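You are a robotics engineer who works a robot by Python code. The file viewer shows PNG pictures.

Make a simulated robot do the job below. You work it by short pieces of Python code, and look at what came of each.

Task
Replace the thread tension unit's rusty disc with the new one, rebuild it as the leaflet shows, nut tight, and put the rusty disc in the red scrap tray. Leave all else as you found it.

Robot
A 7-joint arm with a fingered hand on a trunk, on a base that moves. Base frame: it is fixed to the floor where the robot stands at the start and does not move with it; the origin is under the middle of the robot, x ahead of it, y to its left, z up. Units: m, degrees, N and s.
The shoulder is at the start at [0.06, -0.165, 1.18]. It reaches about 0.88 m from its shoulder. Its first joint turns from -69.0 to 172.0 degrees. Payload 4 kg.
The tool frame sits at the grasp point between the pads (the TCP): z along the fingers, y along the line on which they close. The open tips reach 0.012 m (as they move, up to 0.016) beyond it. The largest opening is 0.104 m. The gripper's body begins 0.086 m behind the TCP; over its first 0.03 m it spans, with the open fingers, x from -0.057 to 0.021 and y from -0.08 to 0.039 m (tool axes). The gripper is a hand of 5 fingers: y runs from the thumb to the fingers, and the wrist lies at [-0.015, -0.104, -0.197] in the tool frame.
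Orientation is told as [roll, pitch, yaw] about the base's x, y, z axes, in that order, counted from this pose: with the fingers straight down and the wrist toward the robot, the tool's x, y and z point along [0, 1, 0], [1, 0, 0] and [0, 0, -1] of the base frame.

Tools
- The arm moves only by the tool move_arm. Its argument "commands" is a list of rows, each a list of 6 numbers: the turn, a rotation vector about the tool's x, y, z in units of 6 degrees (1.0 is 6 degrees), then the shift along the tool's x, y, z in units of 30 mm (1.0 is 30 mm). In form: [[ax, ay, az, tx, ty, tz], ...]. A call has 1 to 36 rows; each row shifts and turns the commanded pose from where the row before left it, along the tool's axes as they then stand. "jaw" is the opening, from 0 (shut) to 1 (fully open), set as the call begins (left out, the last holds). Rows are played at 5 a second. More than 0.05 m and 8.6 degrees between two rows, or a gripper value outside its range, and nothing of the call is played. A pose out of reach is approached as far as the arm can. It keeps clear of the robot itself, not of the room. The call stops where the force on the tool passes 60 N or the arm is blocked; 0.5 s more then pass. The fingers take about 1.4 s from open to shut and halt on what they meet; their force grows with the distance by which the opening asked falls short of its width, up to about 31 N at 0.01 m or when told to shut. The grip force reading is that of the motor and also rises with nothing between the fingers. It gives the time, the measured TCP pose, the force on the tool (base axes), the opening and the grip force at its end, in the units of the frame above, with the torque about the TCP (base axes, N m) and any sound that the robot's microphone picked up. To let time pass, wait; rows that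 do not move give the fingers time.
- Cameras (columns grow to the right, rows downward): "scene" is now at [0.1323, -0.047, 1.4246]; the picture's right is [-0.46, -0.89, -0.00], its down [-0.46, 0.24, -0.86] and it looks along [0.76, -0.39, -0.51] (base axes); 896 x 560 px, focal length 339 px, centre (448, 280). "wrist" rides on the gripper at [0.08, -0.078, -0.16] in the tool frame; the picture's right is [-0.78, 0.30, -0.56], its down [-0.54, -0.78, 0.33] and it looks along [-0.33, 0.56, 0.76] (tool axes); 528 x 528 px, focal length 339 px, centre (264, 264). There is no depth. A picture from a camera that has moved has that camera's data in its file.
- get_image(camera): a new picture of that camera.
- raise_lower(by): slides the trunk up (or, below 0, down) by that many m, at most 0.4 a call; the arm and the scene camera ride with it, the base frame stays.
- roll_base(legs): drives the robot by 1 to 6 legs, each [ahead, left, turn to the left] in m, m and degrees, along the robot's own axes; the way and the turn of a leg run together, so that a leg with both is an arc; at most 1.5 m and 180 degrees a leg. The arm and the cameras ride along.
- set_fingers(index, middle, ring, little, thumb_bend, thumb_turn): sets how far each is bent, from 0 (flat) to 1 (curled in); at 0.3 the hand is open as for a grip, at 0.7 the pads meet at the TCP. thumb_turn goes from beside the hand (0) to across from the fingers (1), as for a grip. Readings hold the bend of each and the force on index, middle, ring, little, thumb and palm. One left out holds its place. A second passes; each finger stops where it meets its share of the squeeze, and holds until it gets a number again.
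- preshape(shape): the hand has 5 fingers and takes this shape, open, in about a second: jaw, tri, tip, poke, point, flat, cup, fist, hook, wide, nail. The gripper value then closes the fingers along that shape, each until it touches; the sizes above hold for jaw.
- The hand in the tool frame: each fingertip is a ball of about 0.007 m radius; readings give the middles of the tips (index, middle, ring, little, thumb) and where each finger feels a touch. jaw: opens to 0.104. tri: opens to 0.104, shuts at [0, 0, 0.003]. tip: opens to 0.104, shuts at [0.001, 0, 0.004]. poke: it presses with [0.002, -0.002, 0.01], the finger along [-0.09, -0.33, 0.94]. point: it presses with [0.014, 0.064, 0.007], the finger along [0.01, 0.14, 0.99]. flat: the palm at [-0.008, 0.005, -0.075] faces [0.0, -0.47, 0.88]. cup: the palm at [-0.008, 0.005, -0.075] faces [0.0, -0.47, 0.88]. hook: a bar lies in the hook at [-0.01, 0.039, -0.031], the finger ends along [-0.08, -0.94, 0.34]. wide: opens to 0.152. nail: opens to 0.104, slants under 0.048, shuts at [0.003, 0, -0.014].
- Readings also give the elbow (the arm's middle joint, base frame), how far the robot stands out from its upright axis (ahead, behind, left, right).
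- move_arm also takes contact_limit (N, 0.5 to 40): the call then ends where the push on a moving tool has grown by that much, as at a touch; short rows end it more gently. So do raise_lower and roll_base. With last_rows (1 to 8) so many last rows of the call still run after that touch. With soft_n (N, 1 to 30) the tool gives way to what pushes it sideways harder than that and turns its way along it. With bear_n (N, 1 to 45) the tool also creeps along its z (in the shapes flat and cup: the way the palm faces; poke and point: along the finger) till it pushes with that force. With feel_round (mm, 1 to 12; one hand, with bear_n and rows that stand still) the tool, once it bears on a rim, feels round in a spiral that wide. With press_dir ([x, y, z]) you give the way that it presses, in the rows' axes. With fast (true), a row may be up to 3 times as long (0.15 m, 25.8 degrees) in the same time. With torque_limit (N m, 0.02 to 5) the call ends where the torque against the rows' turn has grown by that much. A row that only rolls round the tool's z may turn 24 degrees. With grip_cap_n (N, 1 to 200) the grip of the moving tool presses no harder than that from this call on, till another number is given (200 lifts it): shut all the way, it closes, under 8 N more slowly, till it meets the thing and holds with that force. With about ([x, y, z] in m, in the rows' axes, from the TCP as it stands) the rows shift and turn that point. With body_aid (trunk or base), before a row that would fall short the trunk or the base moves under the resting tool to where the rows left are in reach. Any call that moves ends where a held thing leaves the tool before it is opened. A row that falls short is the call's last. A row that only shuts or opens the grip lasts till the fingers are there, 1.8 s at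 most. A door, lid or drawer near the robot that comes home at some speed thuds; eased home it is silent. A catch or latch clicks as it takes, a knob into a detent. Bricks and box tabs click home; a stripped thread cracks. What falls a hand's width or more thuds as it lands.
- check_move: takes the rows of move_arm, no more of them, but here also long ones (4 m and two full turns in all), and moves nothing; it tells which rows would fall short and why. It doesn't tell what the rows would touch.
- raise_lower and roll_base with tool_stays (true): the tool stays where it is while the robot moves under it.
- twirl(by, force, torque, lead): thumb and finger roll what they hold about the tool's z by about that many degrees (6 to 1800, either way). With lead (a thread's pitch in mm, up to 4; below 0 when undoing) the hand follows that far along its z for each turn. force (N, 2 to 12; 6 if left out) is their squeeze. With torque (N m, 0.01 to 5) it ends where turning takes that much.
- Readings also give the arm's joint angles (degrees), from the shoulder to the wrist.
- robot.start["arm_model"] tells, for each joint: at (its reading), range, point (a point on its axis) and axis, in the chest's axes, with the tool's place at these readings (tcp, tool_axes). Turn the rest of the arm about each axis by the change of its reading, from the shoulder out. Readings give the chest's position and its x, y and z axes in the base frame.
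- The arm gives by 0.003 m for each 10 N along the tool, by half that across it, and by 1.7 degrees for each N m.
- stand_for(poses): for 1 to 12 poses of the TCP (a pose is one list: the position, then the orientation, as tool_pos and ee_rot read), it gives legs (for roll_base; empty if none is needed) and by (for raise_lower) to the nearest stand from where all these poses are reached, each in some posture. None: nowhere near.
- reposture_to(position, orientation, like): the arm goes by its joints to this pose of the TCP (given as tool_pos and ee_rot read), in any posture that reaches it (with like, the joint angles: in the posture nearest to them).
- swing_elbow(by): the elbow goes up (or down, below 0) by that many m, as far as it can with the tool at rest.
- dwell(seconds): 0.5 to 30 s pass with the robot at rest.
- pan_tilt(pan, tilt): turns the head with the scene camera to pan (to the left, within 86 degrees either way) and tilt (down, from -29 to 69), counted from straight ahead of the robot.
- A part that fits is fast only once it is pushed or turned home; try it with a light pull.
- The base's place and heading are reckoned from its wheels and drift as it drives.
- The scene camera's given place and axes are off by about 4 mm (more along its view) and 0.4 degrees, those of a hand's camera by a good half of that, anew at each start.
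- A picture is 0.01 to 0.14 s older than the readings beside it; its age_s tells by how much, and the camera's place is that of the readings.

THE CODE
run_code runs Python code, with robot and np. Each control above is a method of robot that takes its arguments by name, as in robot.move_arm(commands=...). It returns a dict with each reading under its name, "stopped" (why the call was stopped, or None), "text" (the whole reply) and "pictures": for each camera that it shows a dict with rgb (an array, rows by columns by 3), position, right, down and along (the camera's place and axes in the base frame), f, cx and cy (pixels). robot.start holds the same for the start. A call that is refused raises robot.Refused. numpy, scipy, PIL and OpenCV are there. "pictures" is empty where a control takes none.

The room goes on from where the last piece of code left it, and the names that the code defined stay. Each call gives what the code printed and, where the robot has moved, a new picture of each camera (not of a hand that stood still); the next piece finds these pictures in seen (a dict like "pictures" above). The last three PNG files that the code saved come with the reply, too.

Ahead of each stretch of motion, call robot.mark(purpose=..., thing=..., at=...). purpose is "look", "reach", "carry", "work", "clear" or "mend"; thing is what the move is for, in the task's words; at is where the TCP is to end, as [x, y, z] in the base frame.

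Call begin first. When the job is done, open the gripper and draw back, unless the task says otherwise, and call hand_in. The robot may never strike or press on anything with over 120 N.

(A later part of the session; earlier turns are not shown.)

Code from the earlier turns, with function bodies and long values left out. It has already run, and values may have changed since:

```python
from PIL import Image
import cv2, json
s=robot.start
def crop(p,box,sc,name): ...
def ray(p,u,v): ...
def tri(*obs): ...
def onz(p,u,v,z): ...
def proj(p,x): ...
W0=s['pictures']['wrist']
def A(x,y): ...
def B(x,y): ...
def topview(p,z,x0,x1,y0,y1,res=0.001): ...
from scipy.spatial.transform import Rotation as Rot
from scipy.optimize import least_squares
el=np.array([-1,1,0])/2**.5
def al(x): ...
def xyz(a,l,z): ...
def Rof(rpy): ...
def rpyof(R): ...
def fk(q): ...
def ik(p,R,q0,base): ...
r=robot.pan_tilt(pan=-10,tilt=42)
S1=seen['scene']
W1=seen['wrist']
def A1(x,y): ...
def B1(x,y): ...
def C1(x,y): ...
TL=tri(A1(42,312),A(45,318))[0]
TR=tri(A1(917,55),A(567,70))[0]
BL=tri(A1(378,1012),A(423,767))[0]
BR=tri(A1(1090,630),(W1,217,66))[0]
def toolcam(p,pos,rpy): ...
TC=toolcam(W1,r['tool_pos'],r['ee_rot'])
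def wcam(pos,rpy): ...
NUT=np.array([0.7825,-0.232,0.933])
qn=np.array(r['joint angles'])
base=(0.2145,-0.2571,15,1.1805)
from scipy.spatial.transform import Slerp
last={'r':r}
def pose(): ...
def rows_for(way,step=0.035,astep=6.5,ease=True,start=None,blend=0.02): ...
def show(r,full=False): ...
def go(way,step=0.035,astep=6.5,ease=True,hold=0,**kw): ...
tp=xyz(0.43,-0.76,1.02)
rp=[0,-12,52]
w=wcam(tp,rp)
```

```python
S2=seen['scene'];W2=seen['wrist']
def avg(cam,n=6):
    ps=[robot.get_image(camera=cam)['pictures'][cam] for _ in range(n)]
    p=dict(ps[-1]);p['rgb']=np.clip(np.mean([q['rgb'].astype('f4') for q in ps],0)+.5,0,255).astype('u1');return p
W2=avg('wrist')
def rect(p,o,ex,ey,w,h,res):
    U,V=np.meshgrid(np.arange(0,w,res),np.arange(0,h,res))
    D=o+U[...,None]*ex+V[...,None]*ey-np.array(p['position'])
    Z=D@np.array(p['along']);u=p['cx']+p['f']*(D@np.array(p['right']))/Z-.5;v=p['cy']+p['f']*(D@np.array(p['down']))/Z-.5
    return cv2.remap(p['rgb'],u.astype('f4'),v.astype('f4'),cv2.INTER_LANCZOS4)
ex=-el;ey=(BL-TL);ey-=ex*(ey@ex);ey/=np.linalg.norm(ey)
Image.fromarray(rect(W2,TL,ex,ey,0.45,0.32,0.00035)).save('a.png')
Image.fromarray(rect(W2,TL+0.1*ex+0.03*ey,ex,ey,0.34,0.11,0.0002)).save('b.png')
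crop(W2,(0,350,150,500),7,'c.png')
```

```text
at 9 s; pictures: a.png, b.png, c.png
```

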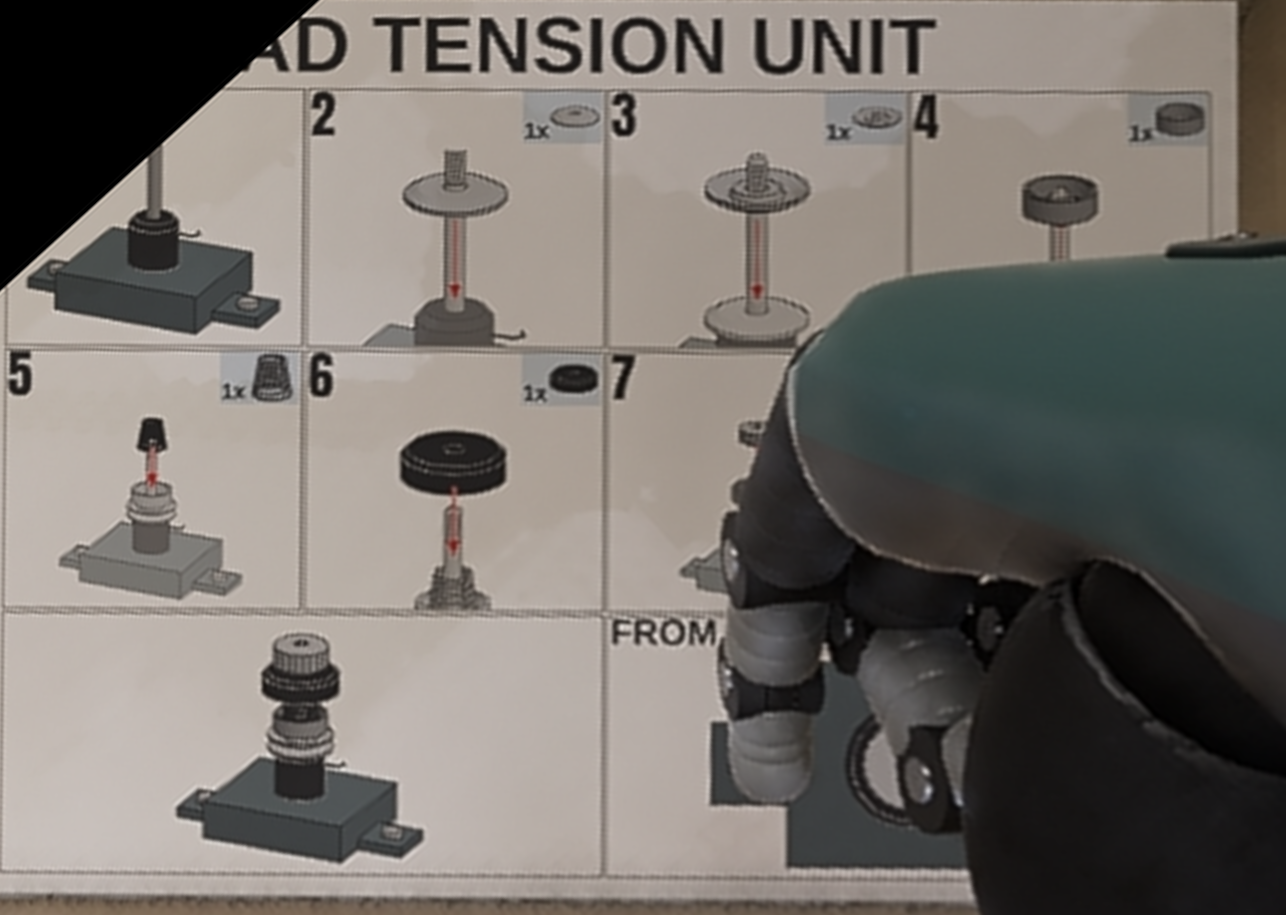

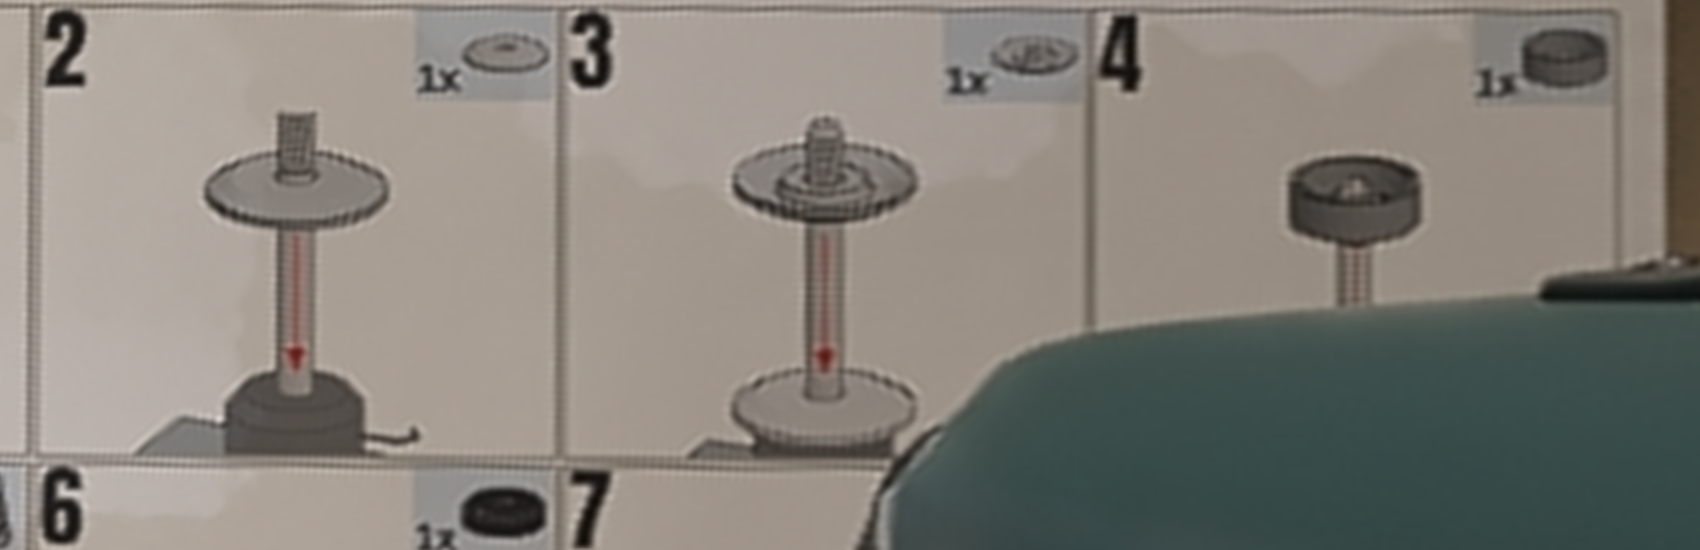

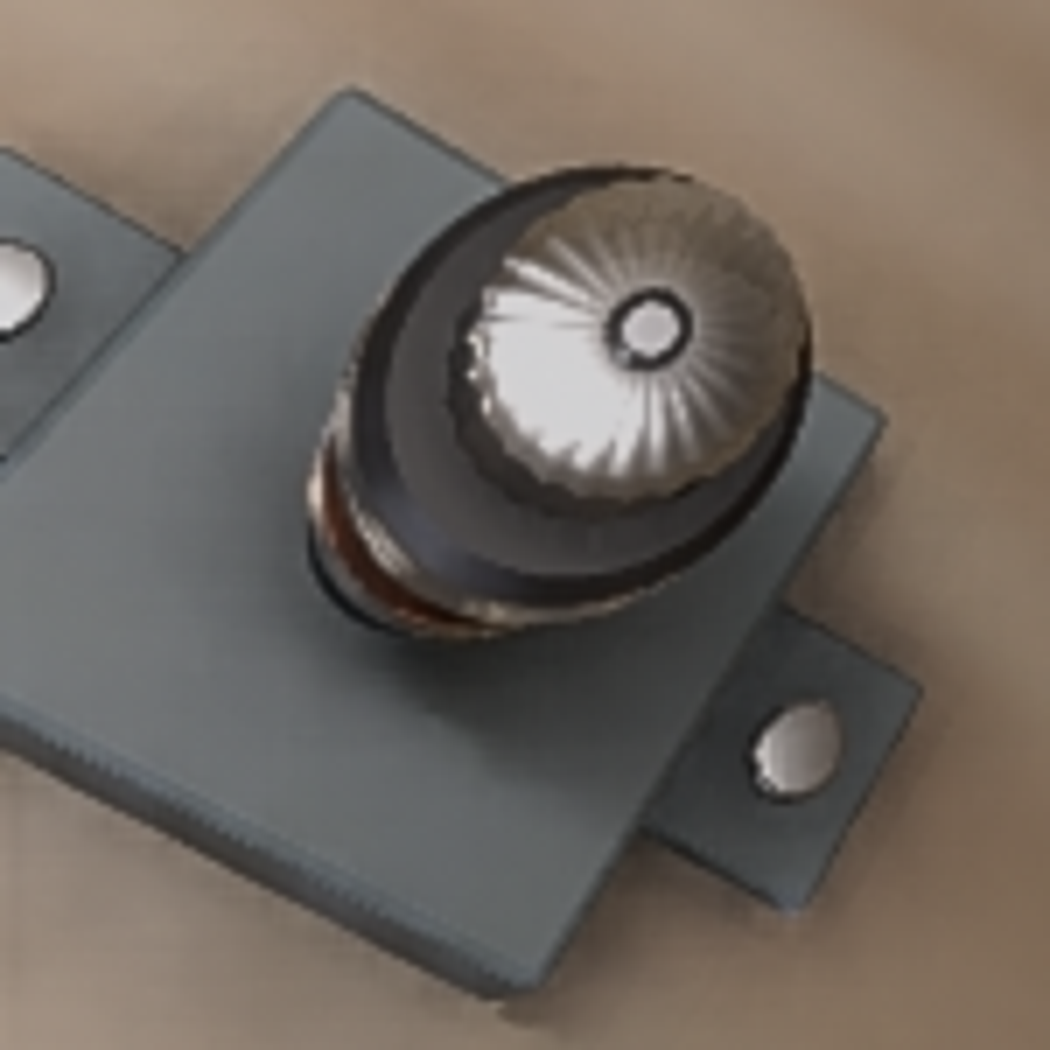

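```python
def C2(x,y): return (W2,x/7,350+y/7)
print('nut top',tri(C2(648,328),B1(256,197)),tri(C2(648,328),A1(996,950)))
print('screwR',tri(C2(800,748),B1(615,810)))
print('block corner',tri(C2(538,985),B1(508,890)),tri(C2(888,415),B1(535,580)))
print('tab corner',tri(C2(795,910),B1(678,905)),tri(C2(922,690),B1(688,785)))
N=tri(C2(648,328),B1(256,197))[0]
def overlay(p,box,sc,name,circles=(),pts=()):
    im=np.array(Image.fromarray(p['rgb']).crop(box).resize((int((box[2]-box[0])*sc),int((box[3]-box[1])*sc)),Image.BICUBIC))
    cols=[(0,255,0),(255,0,255),(0,255,255),(255,255,0),(255,80,0),(80,120,255)]
    for i,(c,rad) in enumerate(circles):
        for t in np.linspace(0,2*np.pi,48,endpoint=False):
            u=(proj(p,np.array(c)+rad*np.array([np.cos(t),np.sin(t),0]))-box[:2])*sc
            cv2.circle(im,(int(u[0]),int(u[1])),1,cols[i%6],-1)
    for i,x in enumerate(pts):
        u=(proj(p,x)-box[:2])*sc;cv2.drawMarker(im,(int(u[0]),int(u[1])),cols[i%6],cv2.MARKER_CROSS,14,1)
    if name: Image.fromarray(im).save(name)
    return im
def cz(z): return np.array([N[0],N[1],z])
C=[(cz(N[2]),0.013),(cz(N[2]-0.012),0.013),(cz(N[2]-0.016),0.018),(cz(N[2]-0.046),0.015),(cz(0.865),0.011)]
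overlay(W2,(0,350,150,500),7,'a.png',C);overlay(W1,(0,15,110,145),8,'b.png',C)
```

```text
nut top (array([ 0.7742, -0.2349,  0.9391]), [0.0005, 0.0005]) (array([ 0.7737, -0.2356,  0.9383]), [0.0011, 0.0011])
screwR (array([ 0.8069, -0.2688,  0.8546]), [0.0007, 0.0007])
block corner (array([ 0.7767, -0.2799,  0.8663]), [0.0007, 0.0007]) (array([ 0.8188, -0.239 ,  0.8645]), [0.0004, 0.0004])
tab corner (array([ 0.8046, -0.2838,  0.852 ]), [0.001, 0.001]) (array([ 0.8216, -0.2679,  0.8518]), [0.0008, 0.0008])
at 9 s; pictures: a.png, b.png
```

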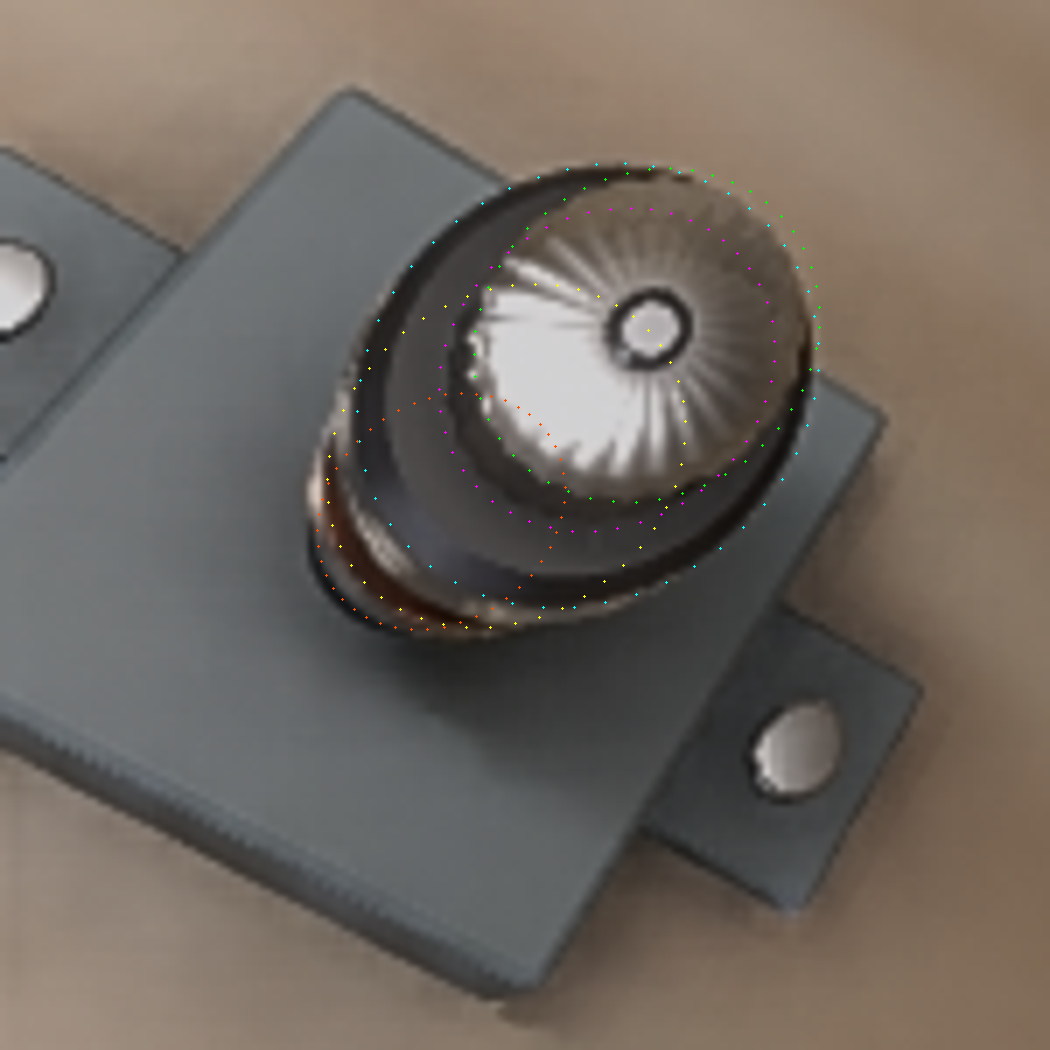

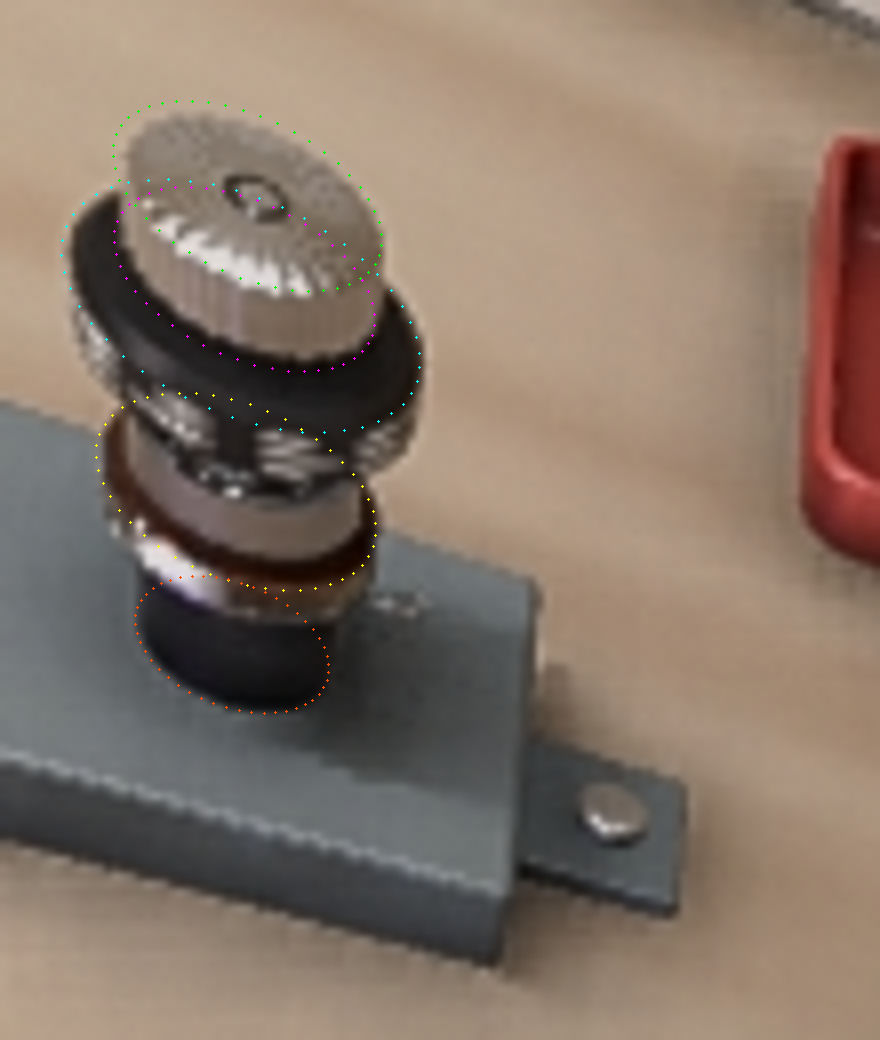

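```python
YAW=[0,0,40]
tp=np.array([N[0],N[1],0.962])
robot.mark(purpose="reach",thing="nut of the tension unit",at=tp.tolist())
go([(tp+[0.005,0,0.015],YAW),(tp,YAW)],jaw=0.38)
W3=avg('wrist');S3=seen['scene']
overlay(W3,(170,250,350,450),6,'a.png',C)
crop(S3,(420,260,540,380),8,'b.png')
```

```text
{'time': 10.1, 'stopped': None, 'tool_pos': [0.7736, -0.2344, 0.9629], 'ee_rot': [-0.1, 0.0, 39.9], 'wrist_force': [0.0, 0.0, -0.2], 'moment': [0.01, 0.02, 0.0], 'width': 0.0393, 'grasp_force': 0.0, 'finger forces': [0.0, 0.0, 0.0, 0.0, 0.0, 0.1], 'joint angles': [-50.9, 137.6, 35.2, 113.6, 72.7, -28.1, 54.9]} tips [0.0001, 0.0274, 0.0039] [-0.0001, -0.0286, 0.0029]
  >> ["joints allow a turn about the tool's z of: [60.0, 0.0]"]
at 10 s; pictures: scene, wrist, a.png, b.png
```

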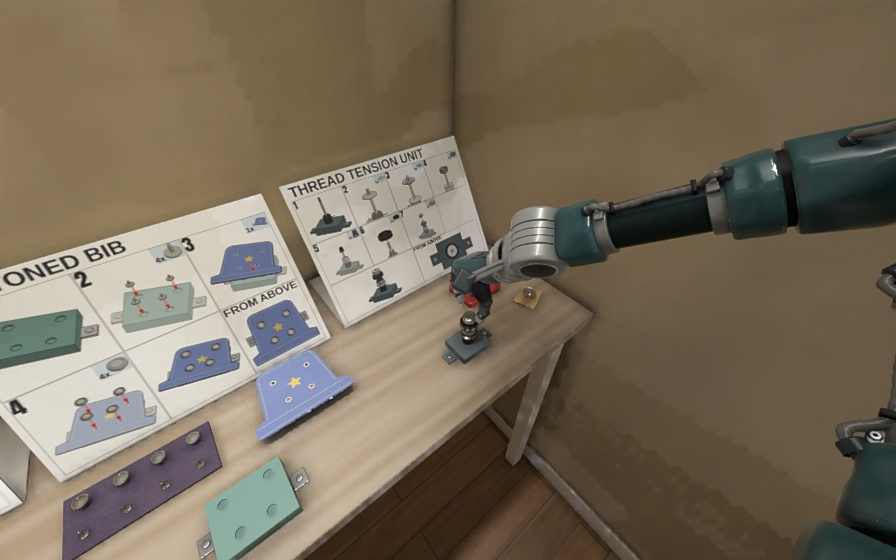

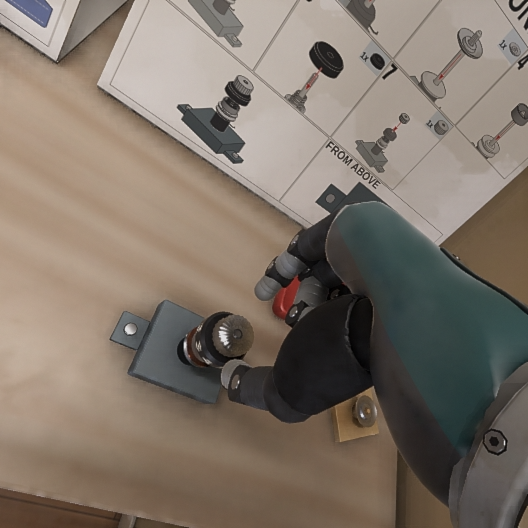

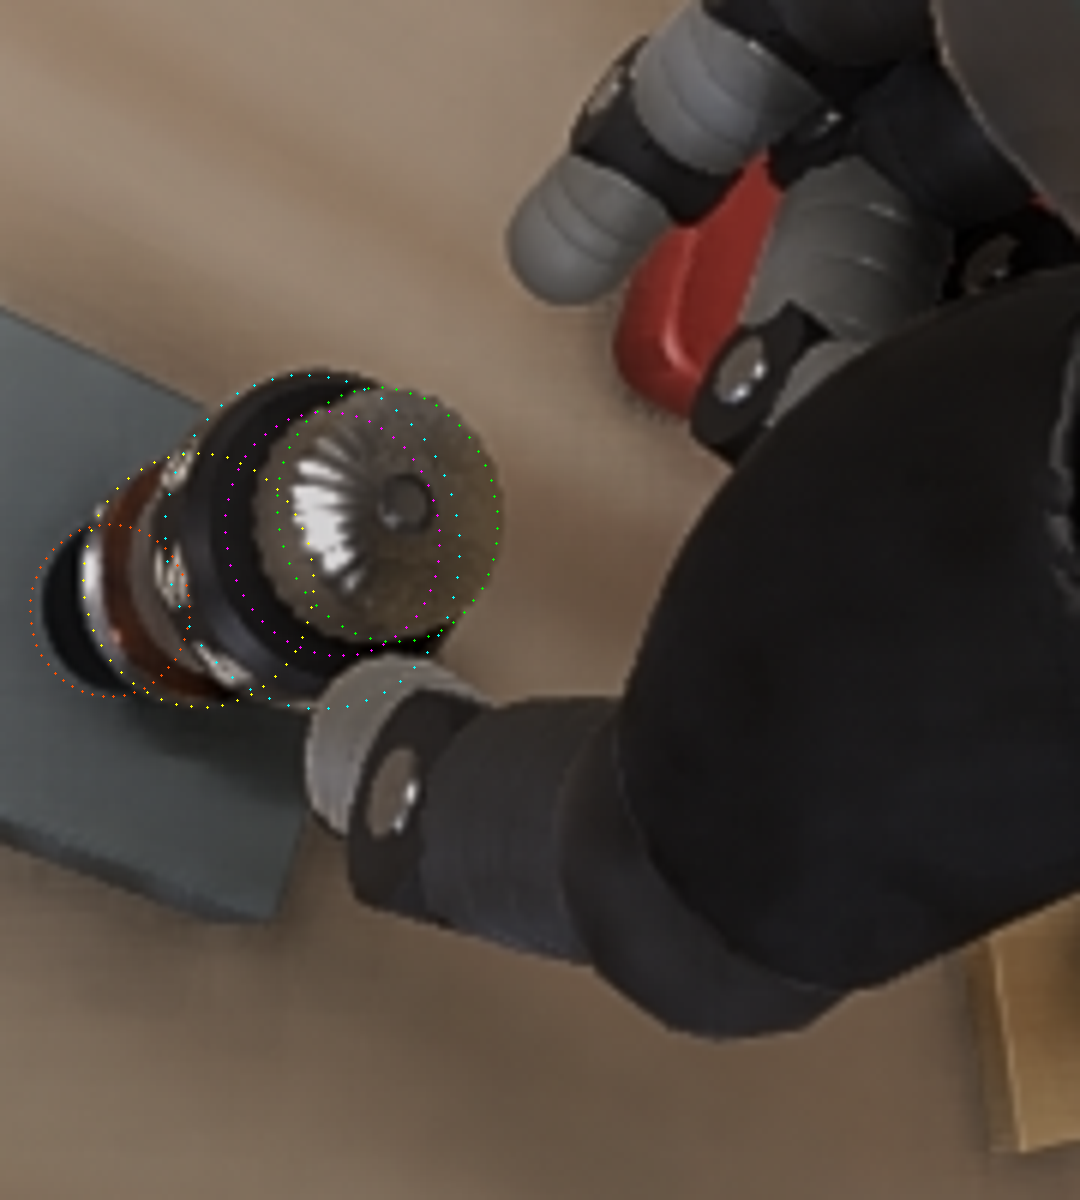

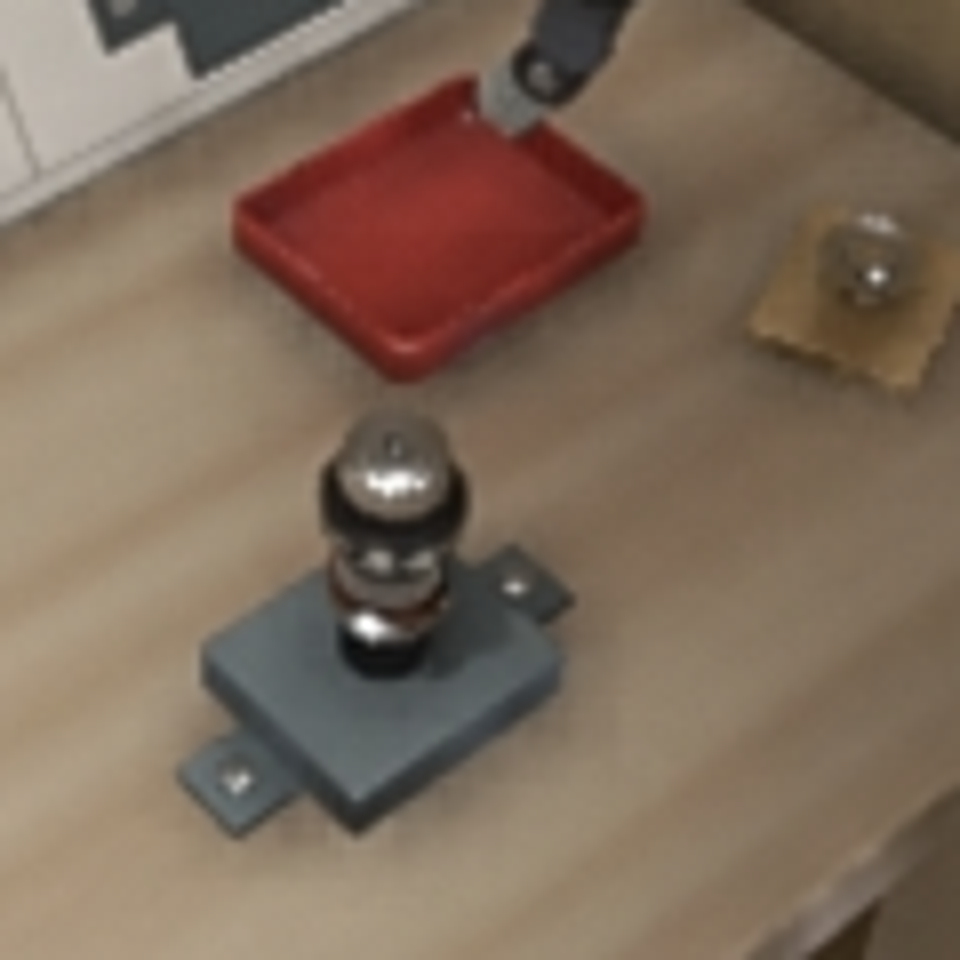

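```python
S3=seen['scene'];r3=last['r']
def D3(x,y): return (W3,170+x/6,250+y/6)
print(tri(C2(648,328),B1(256,197),D3(408,503)),tri(C2(648,328),D3(408,503)),tri(B1(256,197),D3(408,503)))
def tipsW(r): 
    R=Rof(r['ee_rot']);return [np.array(r['tool_pos'])+R@np.array(t) for t in r['fingertips']]
def ballov(p,r,box,sc,name):
    im=np.array(Image.fromarray(p['rgb']).crop(box).resize((int((box[2]-box[0])*sc),int((box[3]-box[1])*sc)),Image.BICUBIC))
    for t in tipsW(r):
        u=(proj(p,t)-box[:2])*sc;rad=0.007*p['f']/((t-p['position'])@p['along'])*sc
        cv2.circle(im,(int(u[0]),int(u[1])),int(rad),(0,255,0),1);cv2.drawMarker(im,(int(u[0]),int(u[1])),(0,255,0),cv2.MARKER_CROSS,10,1)
    Image.fromarray(im).save(name)
ballov(W3,r3,(205,255,305,410),8,'a.png')
ballov(W0,s,(180,210,340,480),4.5,'b.png')
print(toolcam(W3,r3['tool_pos'],r3['ee_rot']),toolcam(W0,s['tool_pos'],s['ee_rot']))
crop(S3,(430,260,520,370),9,'c.png')
```

```text
(array([ 0.7746, -0.2349,  0.9397]), [0.001, 0.0006, 0.0013]) (array([ 0.7726, -0.235 ,  0.9446]), [0.0007, 0.0007]) (array([ 0.7758, -0.2347,  0.9389]), [0.0007, 0.0007])
{'position': array([ 0.0793, -0.077 , -0.1606]), 'right': array([-0.7759,  0.2959, -0.5571]), 'down': array([-0.5349, -0.7769,  0.3323]), 'along': array([-0.3345,  0.5558,  0.7611])} {'position': array([ 0.078 , -0.0762, -0.1604]), 'right': array([-0.7754,  0.2965, -0.5575]), 'down': array([-0.536 , -0.7758,  0.3329]), 'along': array([-0.3337,  0.5569,  0.7605])}
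at 10 s; pictures: a.png, b.png, c.png
```

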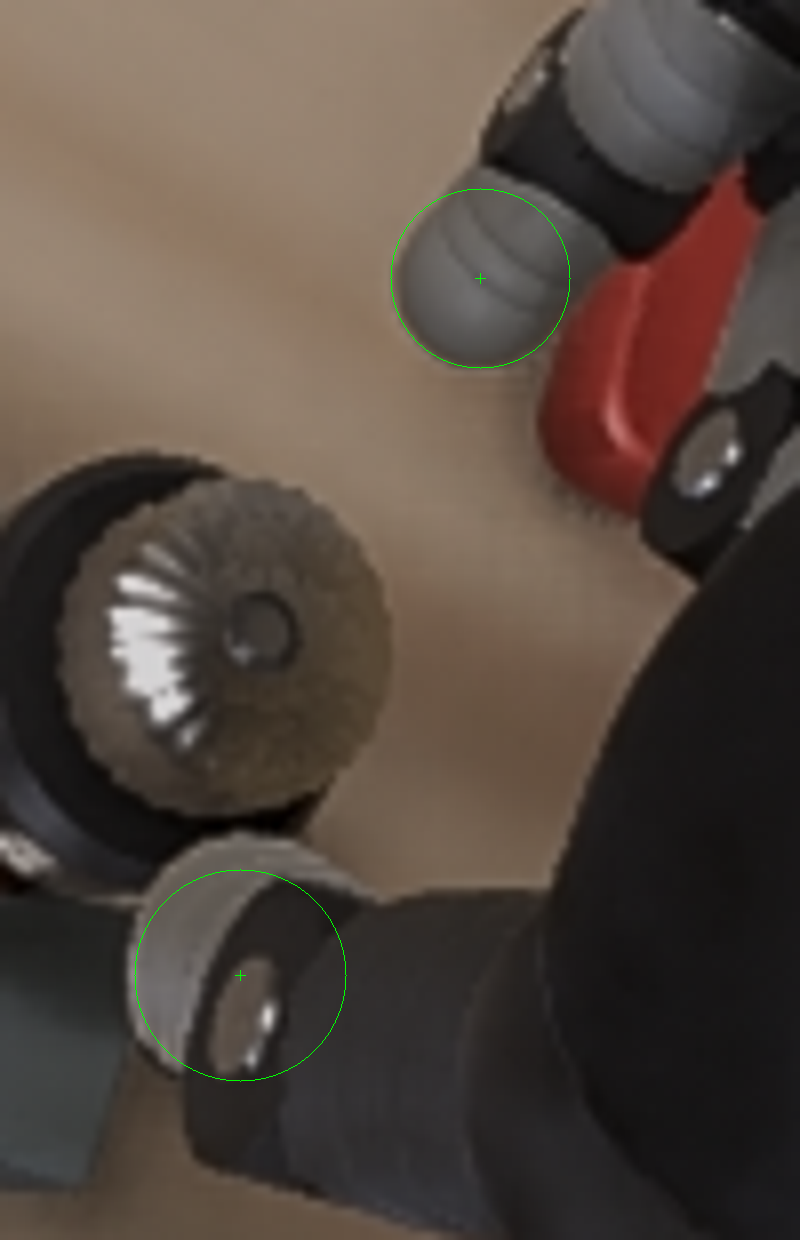

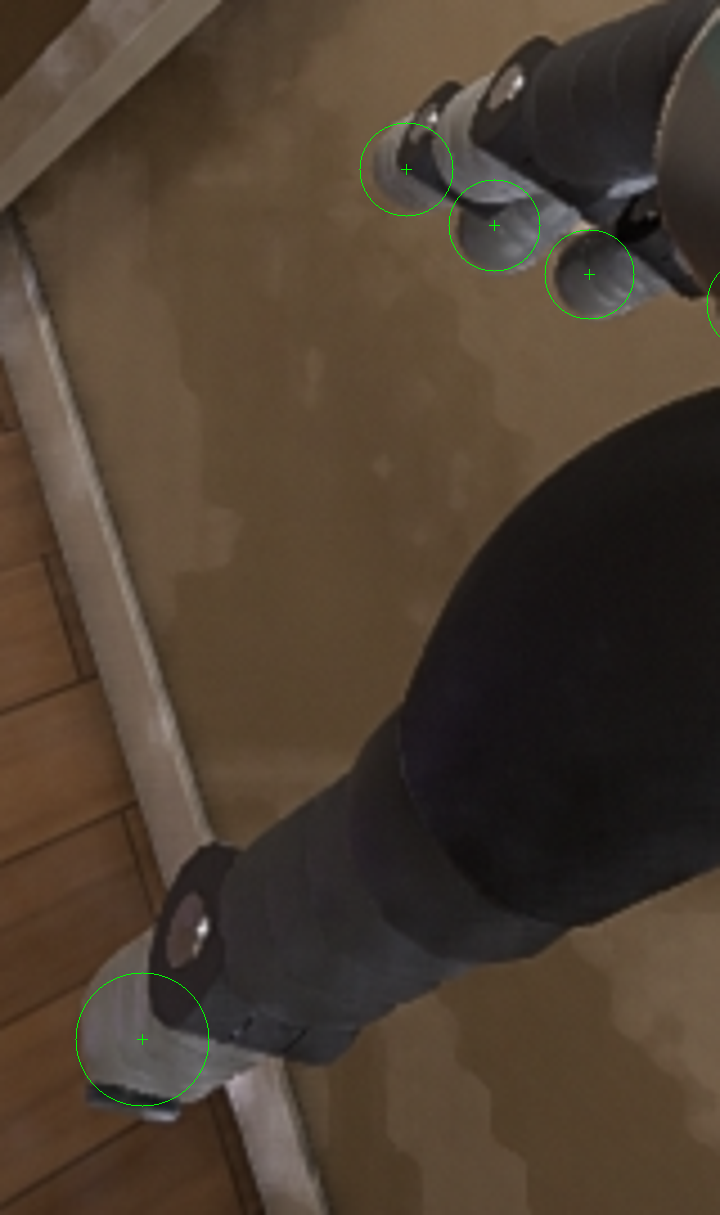

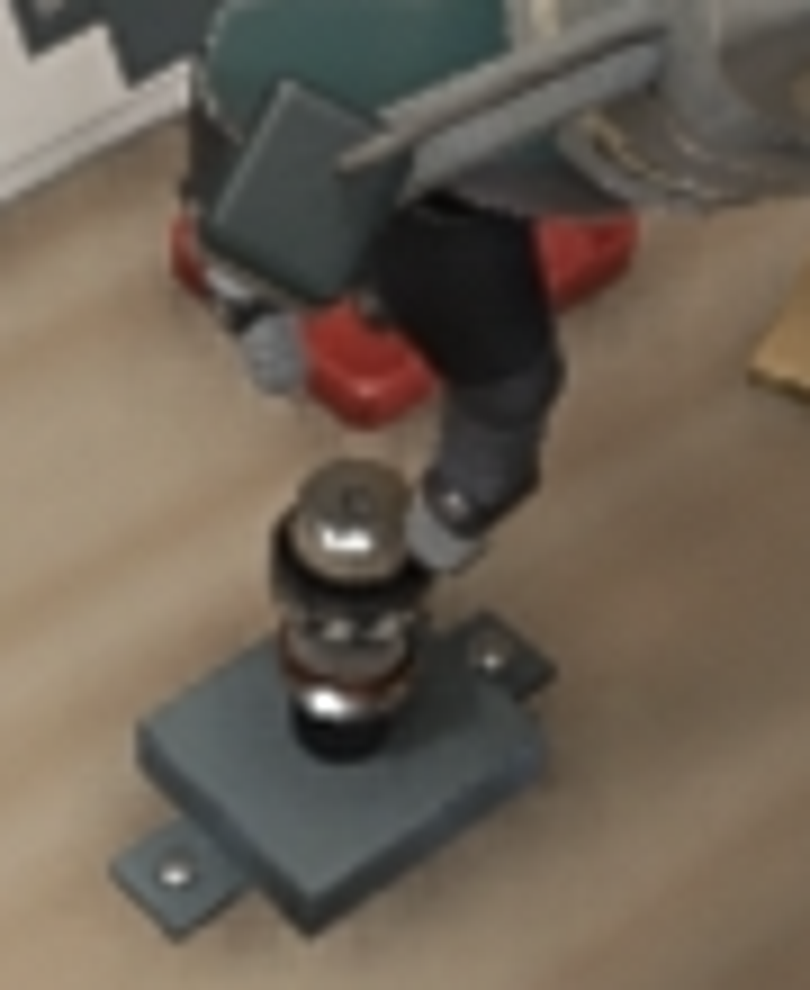

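```python
def grid(p,box,sc,name,step=10):
    im=np.array(Image.fromarray(p['rgb']).crop(box).resize((int((box[2]-box[0])*sc),int((box[3]-box[1])*sc)),Image.BICUBIC))
    Image.fromarray(im).save(name)
grid(W3,(100,290,260,420),7,'a.png')
grid(W3,(320,380,400,450),10,'b.png')
grid(W2,(170,315,310,528),5,'c.png')
for z_ in (0.938,0.939,0.94): print(onz(*D3(408,503),z_))
```

```text
[ 0.7772 -0.2349  0.938 ]
[ 0.7765 -0.2348  0.939 ]
[ 0.7759 -0.2348  0.94  ]
at 10 s; pictures: a.png, b.png, c.png
```

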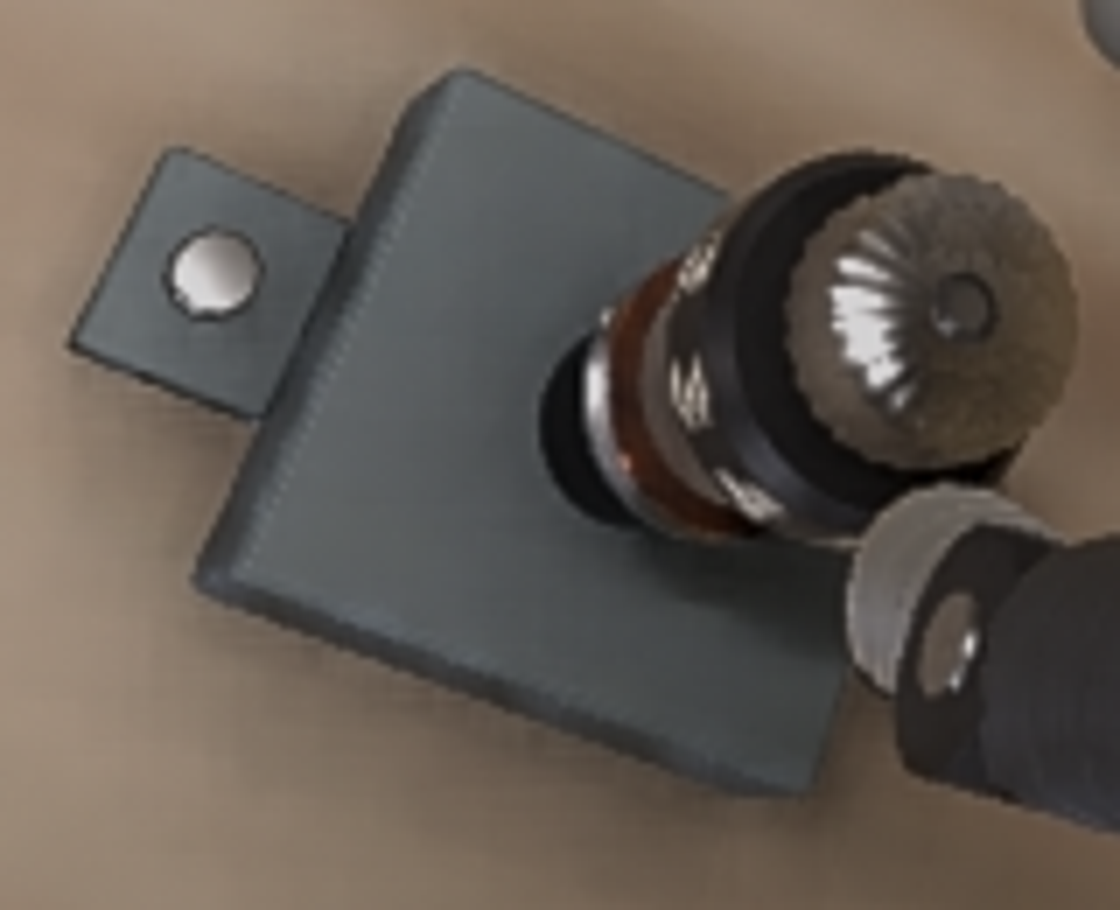

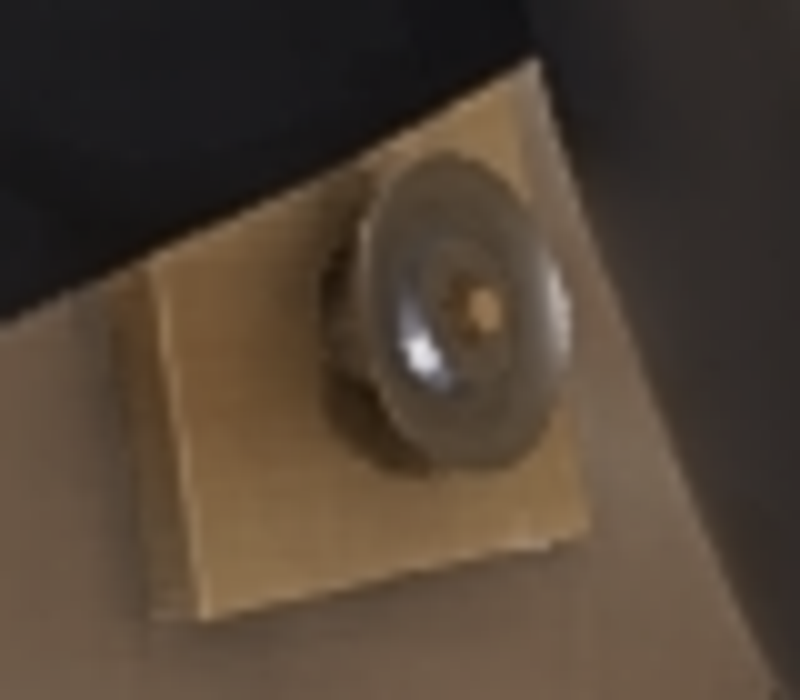

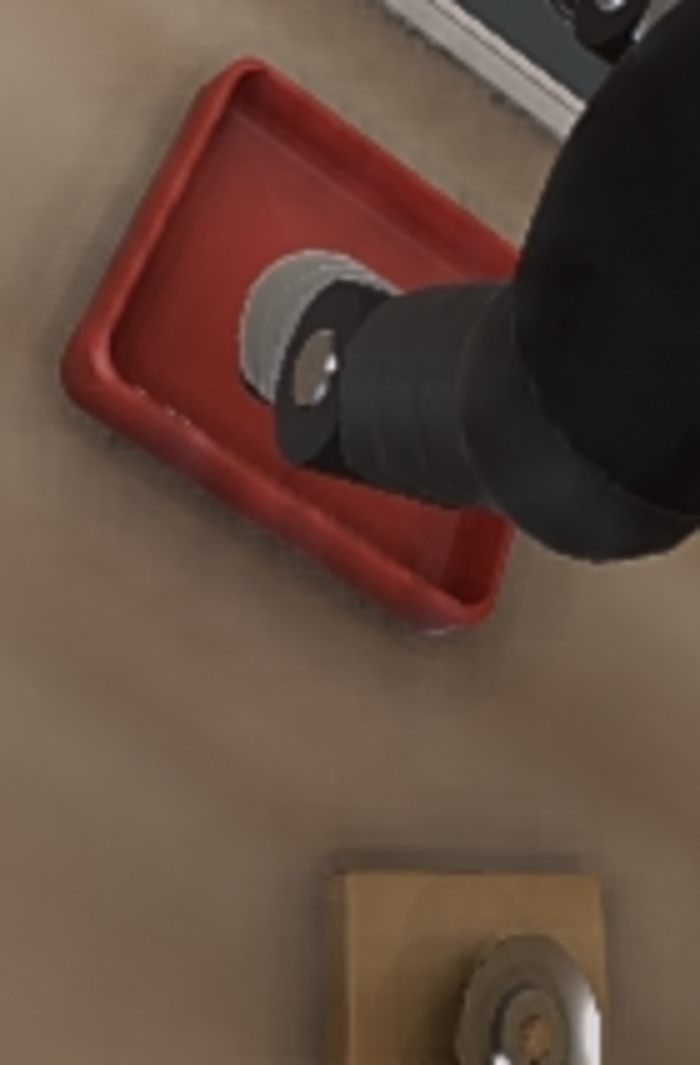

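```python
def E3(x,y): return (100+x/7,290+y/7)
def uv(o): return o[1:]
obs={ 'post':{1:uv(B1(256,197)),2:uv(C2(648,328)),3:E3(963,307)},
 'cFR':{1:uv(B1(508,890)),2:uv(C2(538,985)),3:E3(808,795)},
 'cBR':{1:uv(B1(537,578)),2:uv(C2(890,415))},
 'cBL':{2:uv(C2(350,85)),3:E3(465,65)},
 'scrR':{1:uv(B1(615,808)),2:uv(C2(800,745))},
 'scrL':{2:(0.5,350+285/7),3:E3(216,270)},
 'tabBL':{2:uv(C2(0,143)),3:E3(172,143)},
 'peg':{1:uv(C1(470,262)),2:(170+538/5,315+1035/5),3:(320+48.4,380+31.0)},
 'wFR':{1:uv(C1(665,465)),3:(320+59.2,380+53.2)},
 'wFL':{1:uv(C1(318,492)),3:(320+20.5,380+61.8)},
 'wBL':{1:uv(C1(185,190)),2:(170+347/5,315+873/5),3:(320+15.0,380+26.5)},
 'wBR':{2:(170+600/5,315+877/5),3:(320+53.8,380+5.8)},
}
del obs['tabBL'],obs['scrL']
imgs={1:W1,2:W2,3:W3}
# leaflet matches W2-W3
sift=cv2.SIFT_create();g=lambda p:cv2.resize(cv2.cvtColor(p['rgb'],cv2.COLOR_RGB2GRAY),None,fx=2,fy=2,interpolation=cv2.INTER_CUBIC)
k2,d2=sift.detectAndCompute(g(W2),None);k3,d3=sift.detectAndCompute(g(W3),None)
mm=[a for a,b in cv2.BFMatcher().knnMatch(d2,d3,k=2) if a.distance<0.6*b.distance]
n=0
for m in mm:
    u2=(np.array(k2[m.queryIdx].pt)+.5)/2;u3=(np.array(k3[m.trainIdx].pt)+.5)/2
    if np.linalg.norm(u2-u3)<8: continue
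    x,e=tri((W2,*u2),(W3,*u3))
    if max(e)<0.002 and 0.55<al(x)[0]<0.8 and n<25: obs['m%d'%n]={2:tuple(u2),3:tuple(u3)};n+=1
print(n)
def adj(p,d):  # d: rotvec(deg), shift in base
    Rr=Rot.from_rotvec(np.radians(d[:3])).as_matrix();q=dict(p)
    for k in('right','down','along'): q[k]=Rr@p[k]
    q['position']=p['position']+d[3:];return q
def camadj(p,c):
    M=np.array([p['right'],p['down'],p['along']]).T
    return adj(p,np.r_[M@c[:3],M@c[3:]])
names=list(obs);X0=np.array([tri(*[(imgs[i],*u) for i,u in obs[k].items()])[0] for k in names])
tipobs=[(tipsW(r3)[0],(205+483/8,255+280/8))]
def unpack(v):
    c=v[:6];cams={i:adj(camadj(imgs[i],c),v[6*i:6*i+6]) for i in imgs};return c,cams,v[24:].reshape(-1,3)
def res(v):
    c,cams,X=unpack(v);R_=[c[:3]/0.25,c[3:]/0.002]
    for i in imgs: R_+=[v[6*i:6*i+3]/0.12,v[6*i+3:6*i+6]/0.0008]
    for k,x in zip(names,X):
        for i,u in obs[k].items(): R_.append((proj(cams[i],x)-u)/0.4)
    R_.append((proj(camadj(W3,c),tipobs[0][0])-tipobs[0][1])/1.5)
    return np.concatenate(R_)
sol=least_squares(res,np.r_[np.zeros(24),X0.ravel()],loss='soft_l1',x_scale=np.r_[[0.1]*3+[0.001]*3].tolist()*4+[0.001]*X0.size)
c,cams,X=unpack(sol.x);print(sol.x[:24].reshape(4,6),sol.cost)
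for k,x in zip(names,X):
    if k[0]!='m':print(k,x,al(x),[(proj(cams[i],x)-u).round(1) for i,u in obs[k].items()])
F=dict(zip(names,X));N=F['post']
C=[(cz(N[2]-0.0005),0.012),(cz(N[2]-0.011),0.012),(cz(N[2]-0.015),0.0175),(cz(N[2]-0.023),0.0175),(cz(N[2]-0.046),0.0145),(cz(F['cFR'][2]),0.011)]
overlay(cams[3],(160,295,270,385),10,'a.png',C);overlay(cams[1],(0,15,80,115),11,'b.png',C);overlay(cams[2],(30,360,130,450),10,'c.png',C)
```

```text
25
[[ 0.052  -0.1091  0.0118  0.0002  0.0001  0.0003]
 [ 0.0382 -0.0091  0.0228  0.      0.0002  0.0001]
 [-0.0366 -0.0615 -0.023   0.0003  0.0001  0.0006]
 [ 0.0287  0.0725 -0.0012 -0.0003 -0.0002 -0.0009]] 49.67160789630691
post [ 0.7742 -0.2345  0.9399] [ 0.3816 -0.7133  0.9399] [array([ 0.1, -0.1]), array([ 0. , -0.1]), array([-0.1,  0.1])]
cFR [ 0.7766 -0.2794  0.8668] [ 0.3516 -0.7467  0.8668] [array([-0.2,  0.2]), array([-0.1, -0. ]), array([ 0.4, -0.1])]
cBR [ 0.8186 -0.2388  0.8663] [ 0.41   -0.7477  0.8663] [array([ 0.2, -0. ]), array([-0.1, -0. ])]
cBL [ 0.7708 -0.1905  0.8683] [ 0.4103 -0.6798  0.8683] [array([ 0. , -0.1]), array([-0. ,  0.1])]
scrR [ 0.8067 -0.2681  0.8558] [ 0.3809 -0.7599  0.8558] [array([-0.2,  0. ]), array([0.1, 0. ])]
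peg [ 0.9201 -0.3656  0.8719] [ 0.3921 -0.9092  0.8719] [array([ 0.1, -0. ]), array([ 0. , -0.2]), array([-0.1,  0.3])]
wFR [ 0.9388 -0.4005  0.8549] [ 0.3806 -0.9471  0.8549] [array([-0.1,  0.1]), array([ 0.1, -0. ])]
wFL [ 0.8838 -0.3765  0.8558] [ 0.3587 -0.8912  0.8558] [array([ 0.2, -0.2]), array([-0.2,  0.1])]
wBL [ 0.8979 -0.3342  0.8619] [ 0.3986 -0.8712  0.8619] [array([-0.1, -0.1]), array([0.1, 5. ]), array([ -0.2, -13.5])]
wBR [ 0.9469 -0.3523  0.8686] [ 0.4205 -0.9187  0.8686] [array([ 0.1, -0.1]), array([-0. ,  0.2])]
at 10 s; pictures: a.png, b.png, c.png
```

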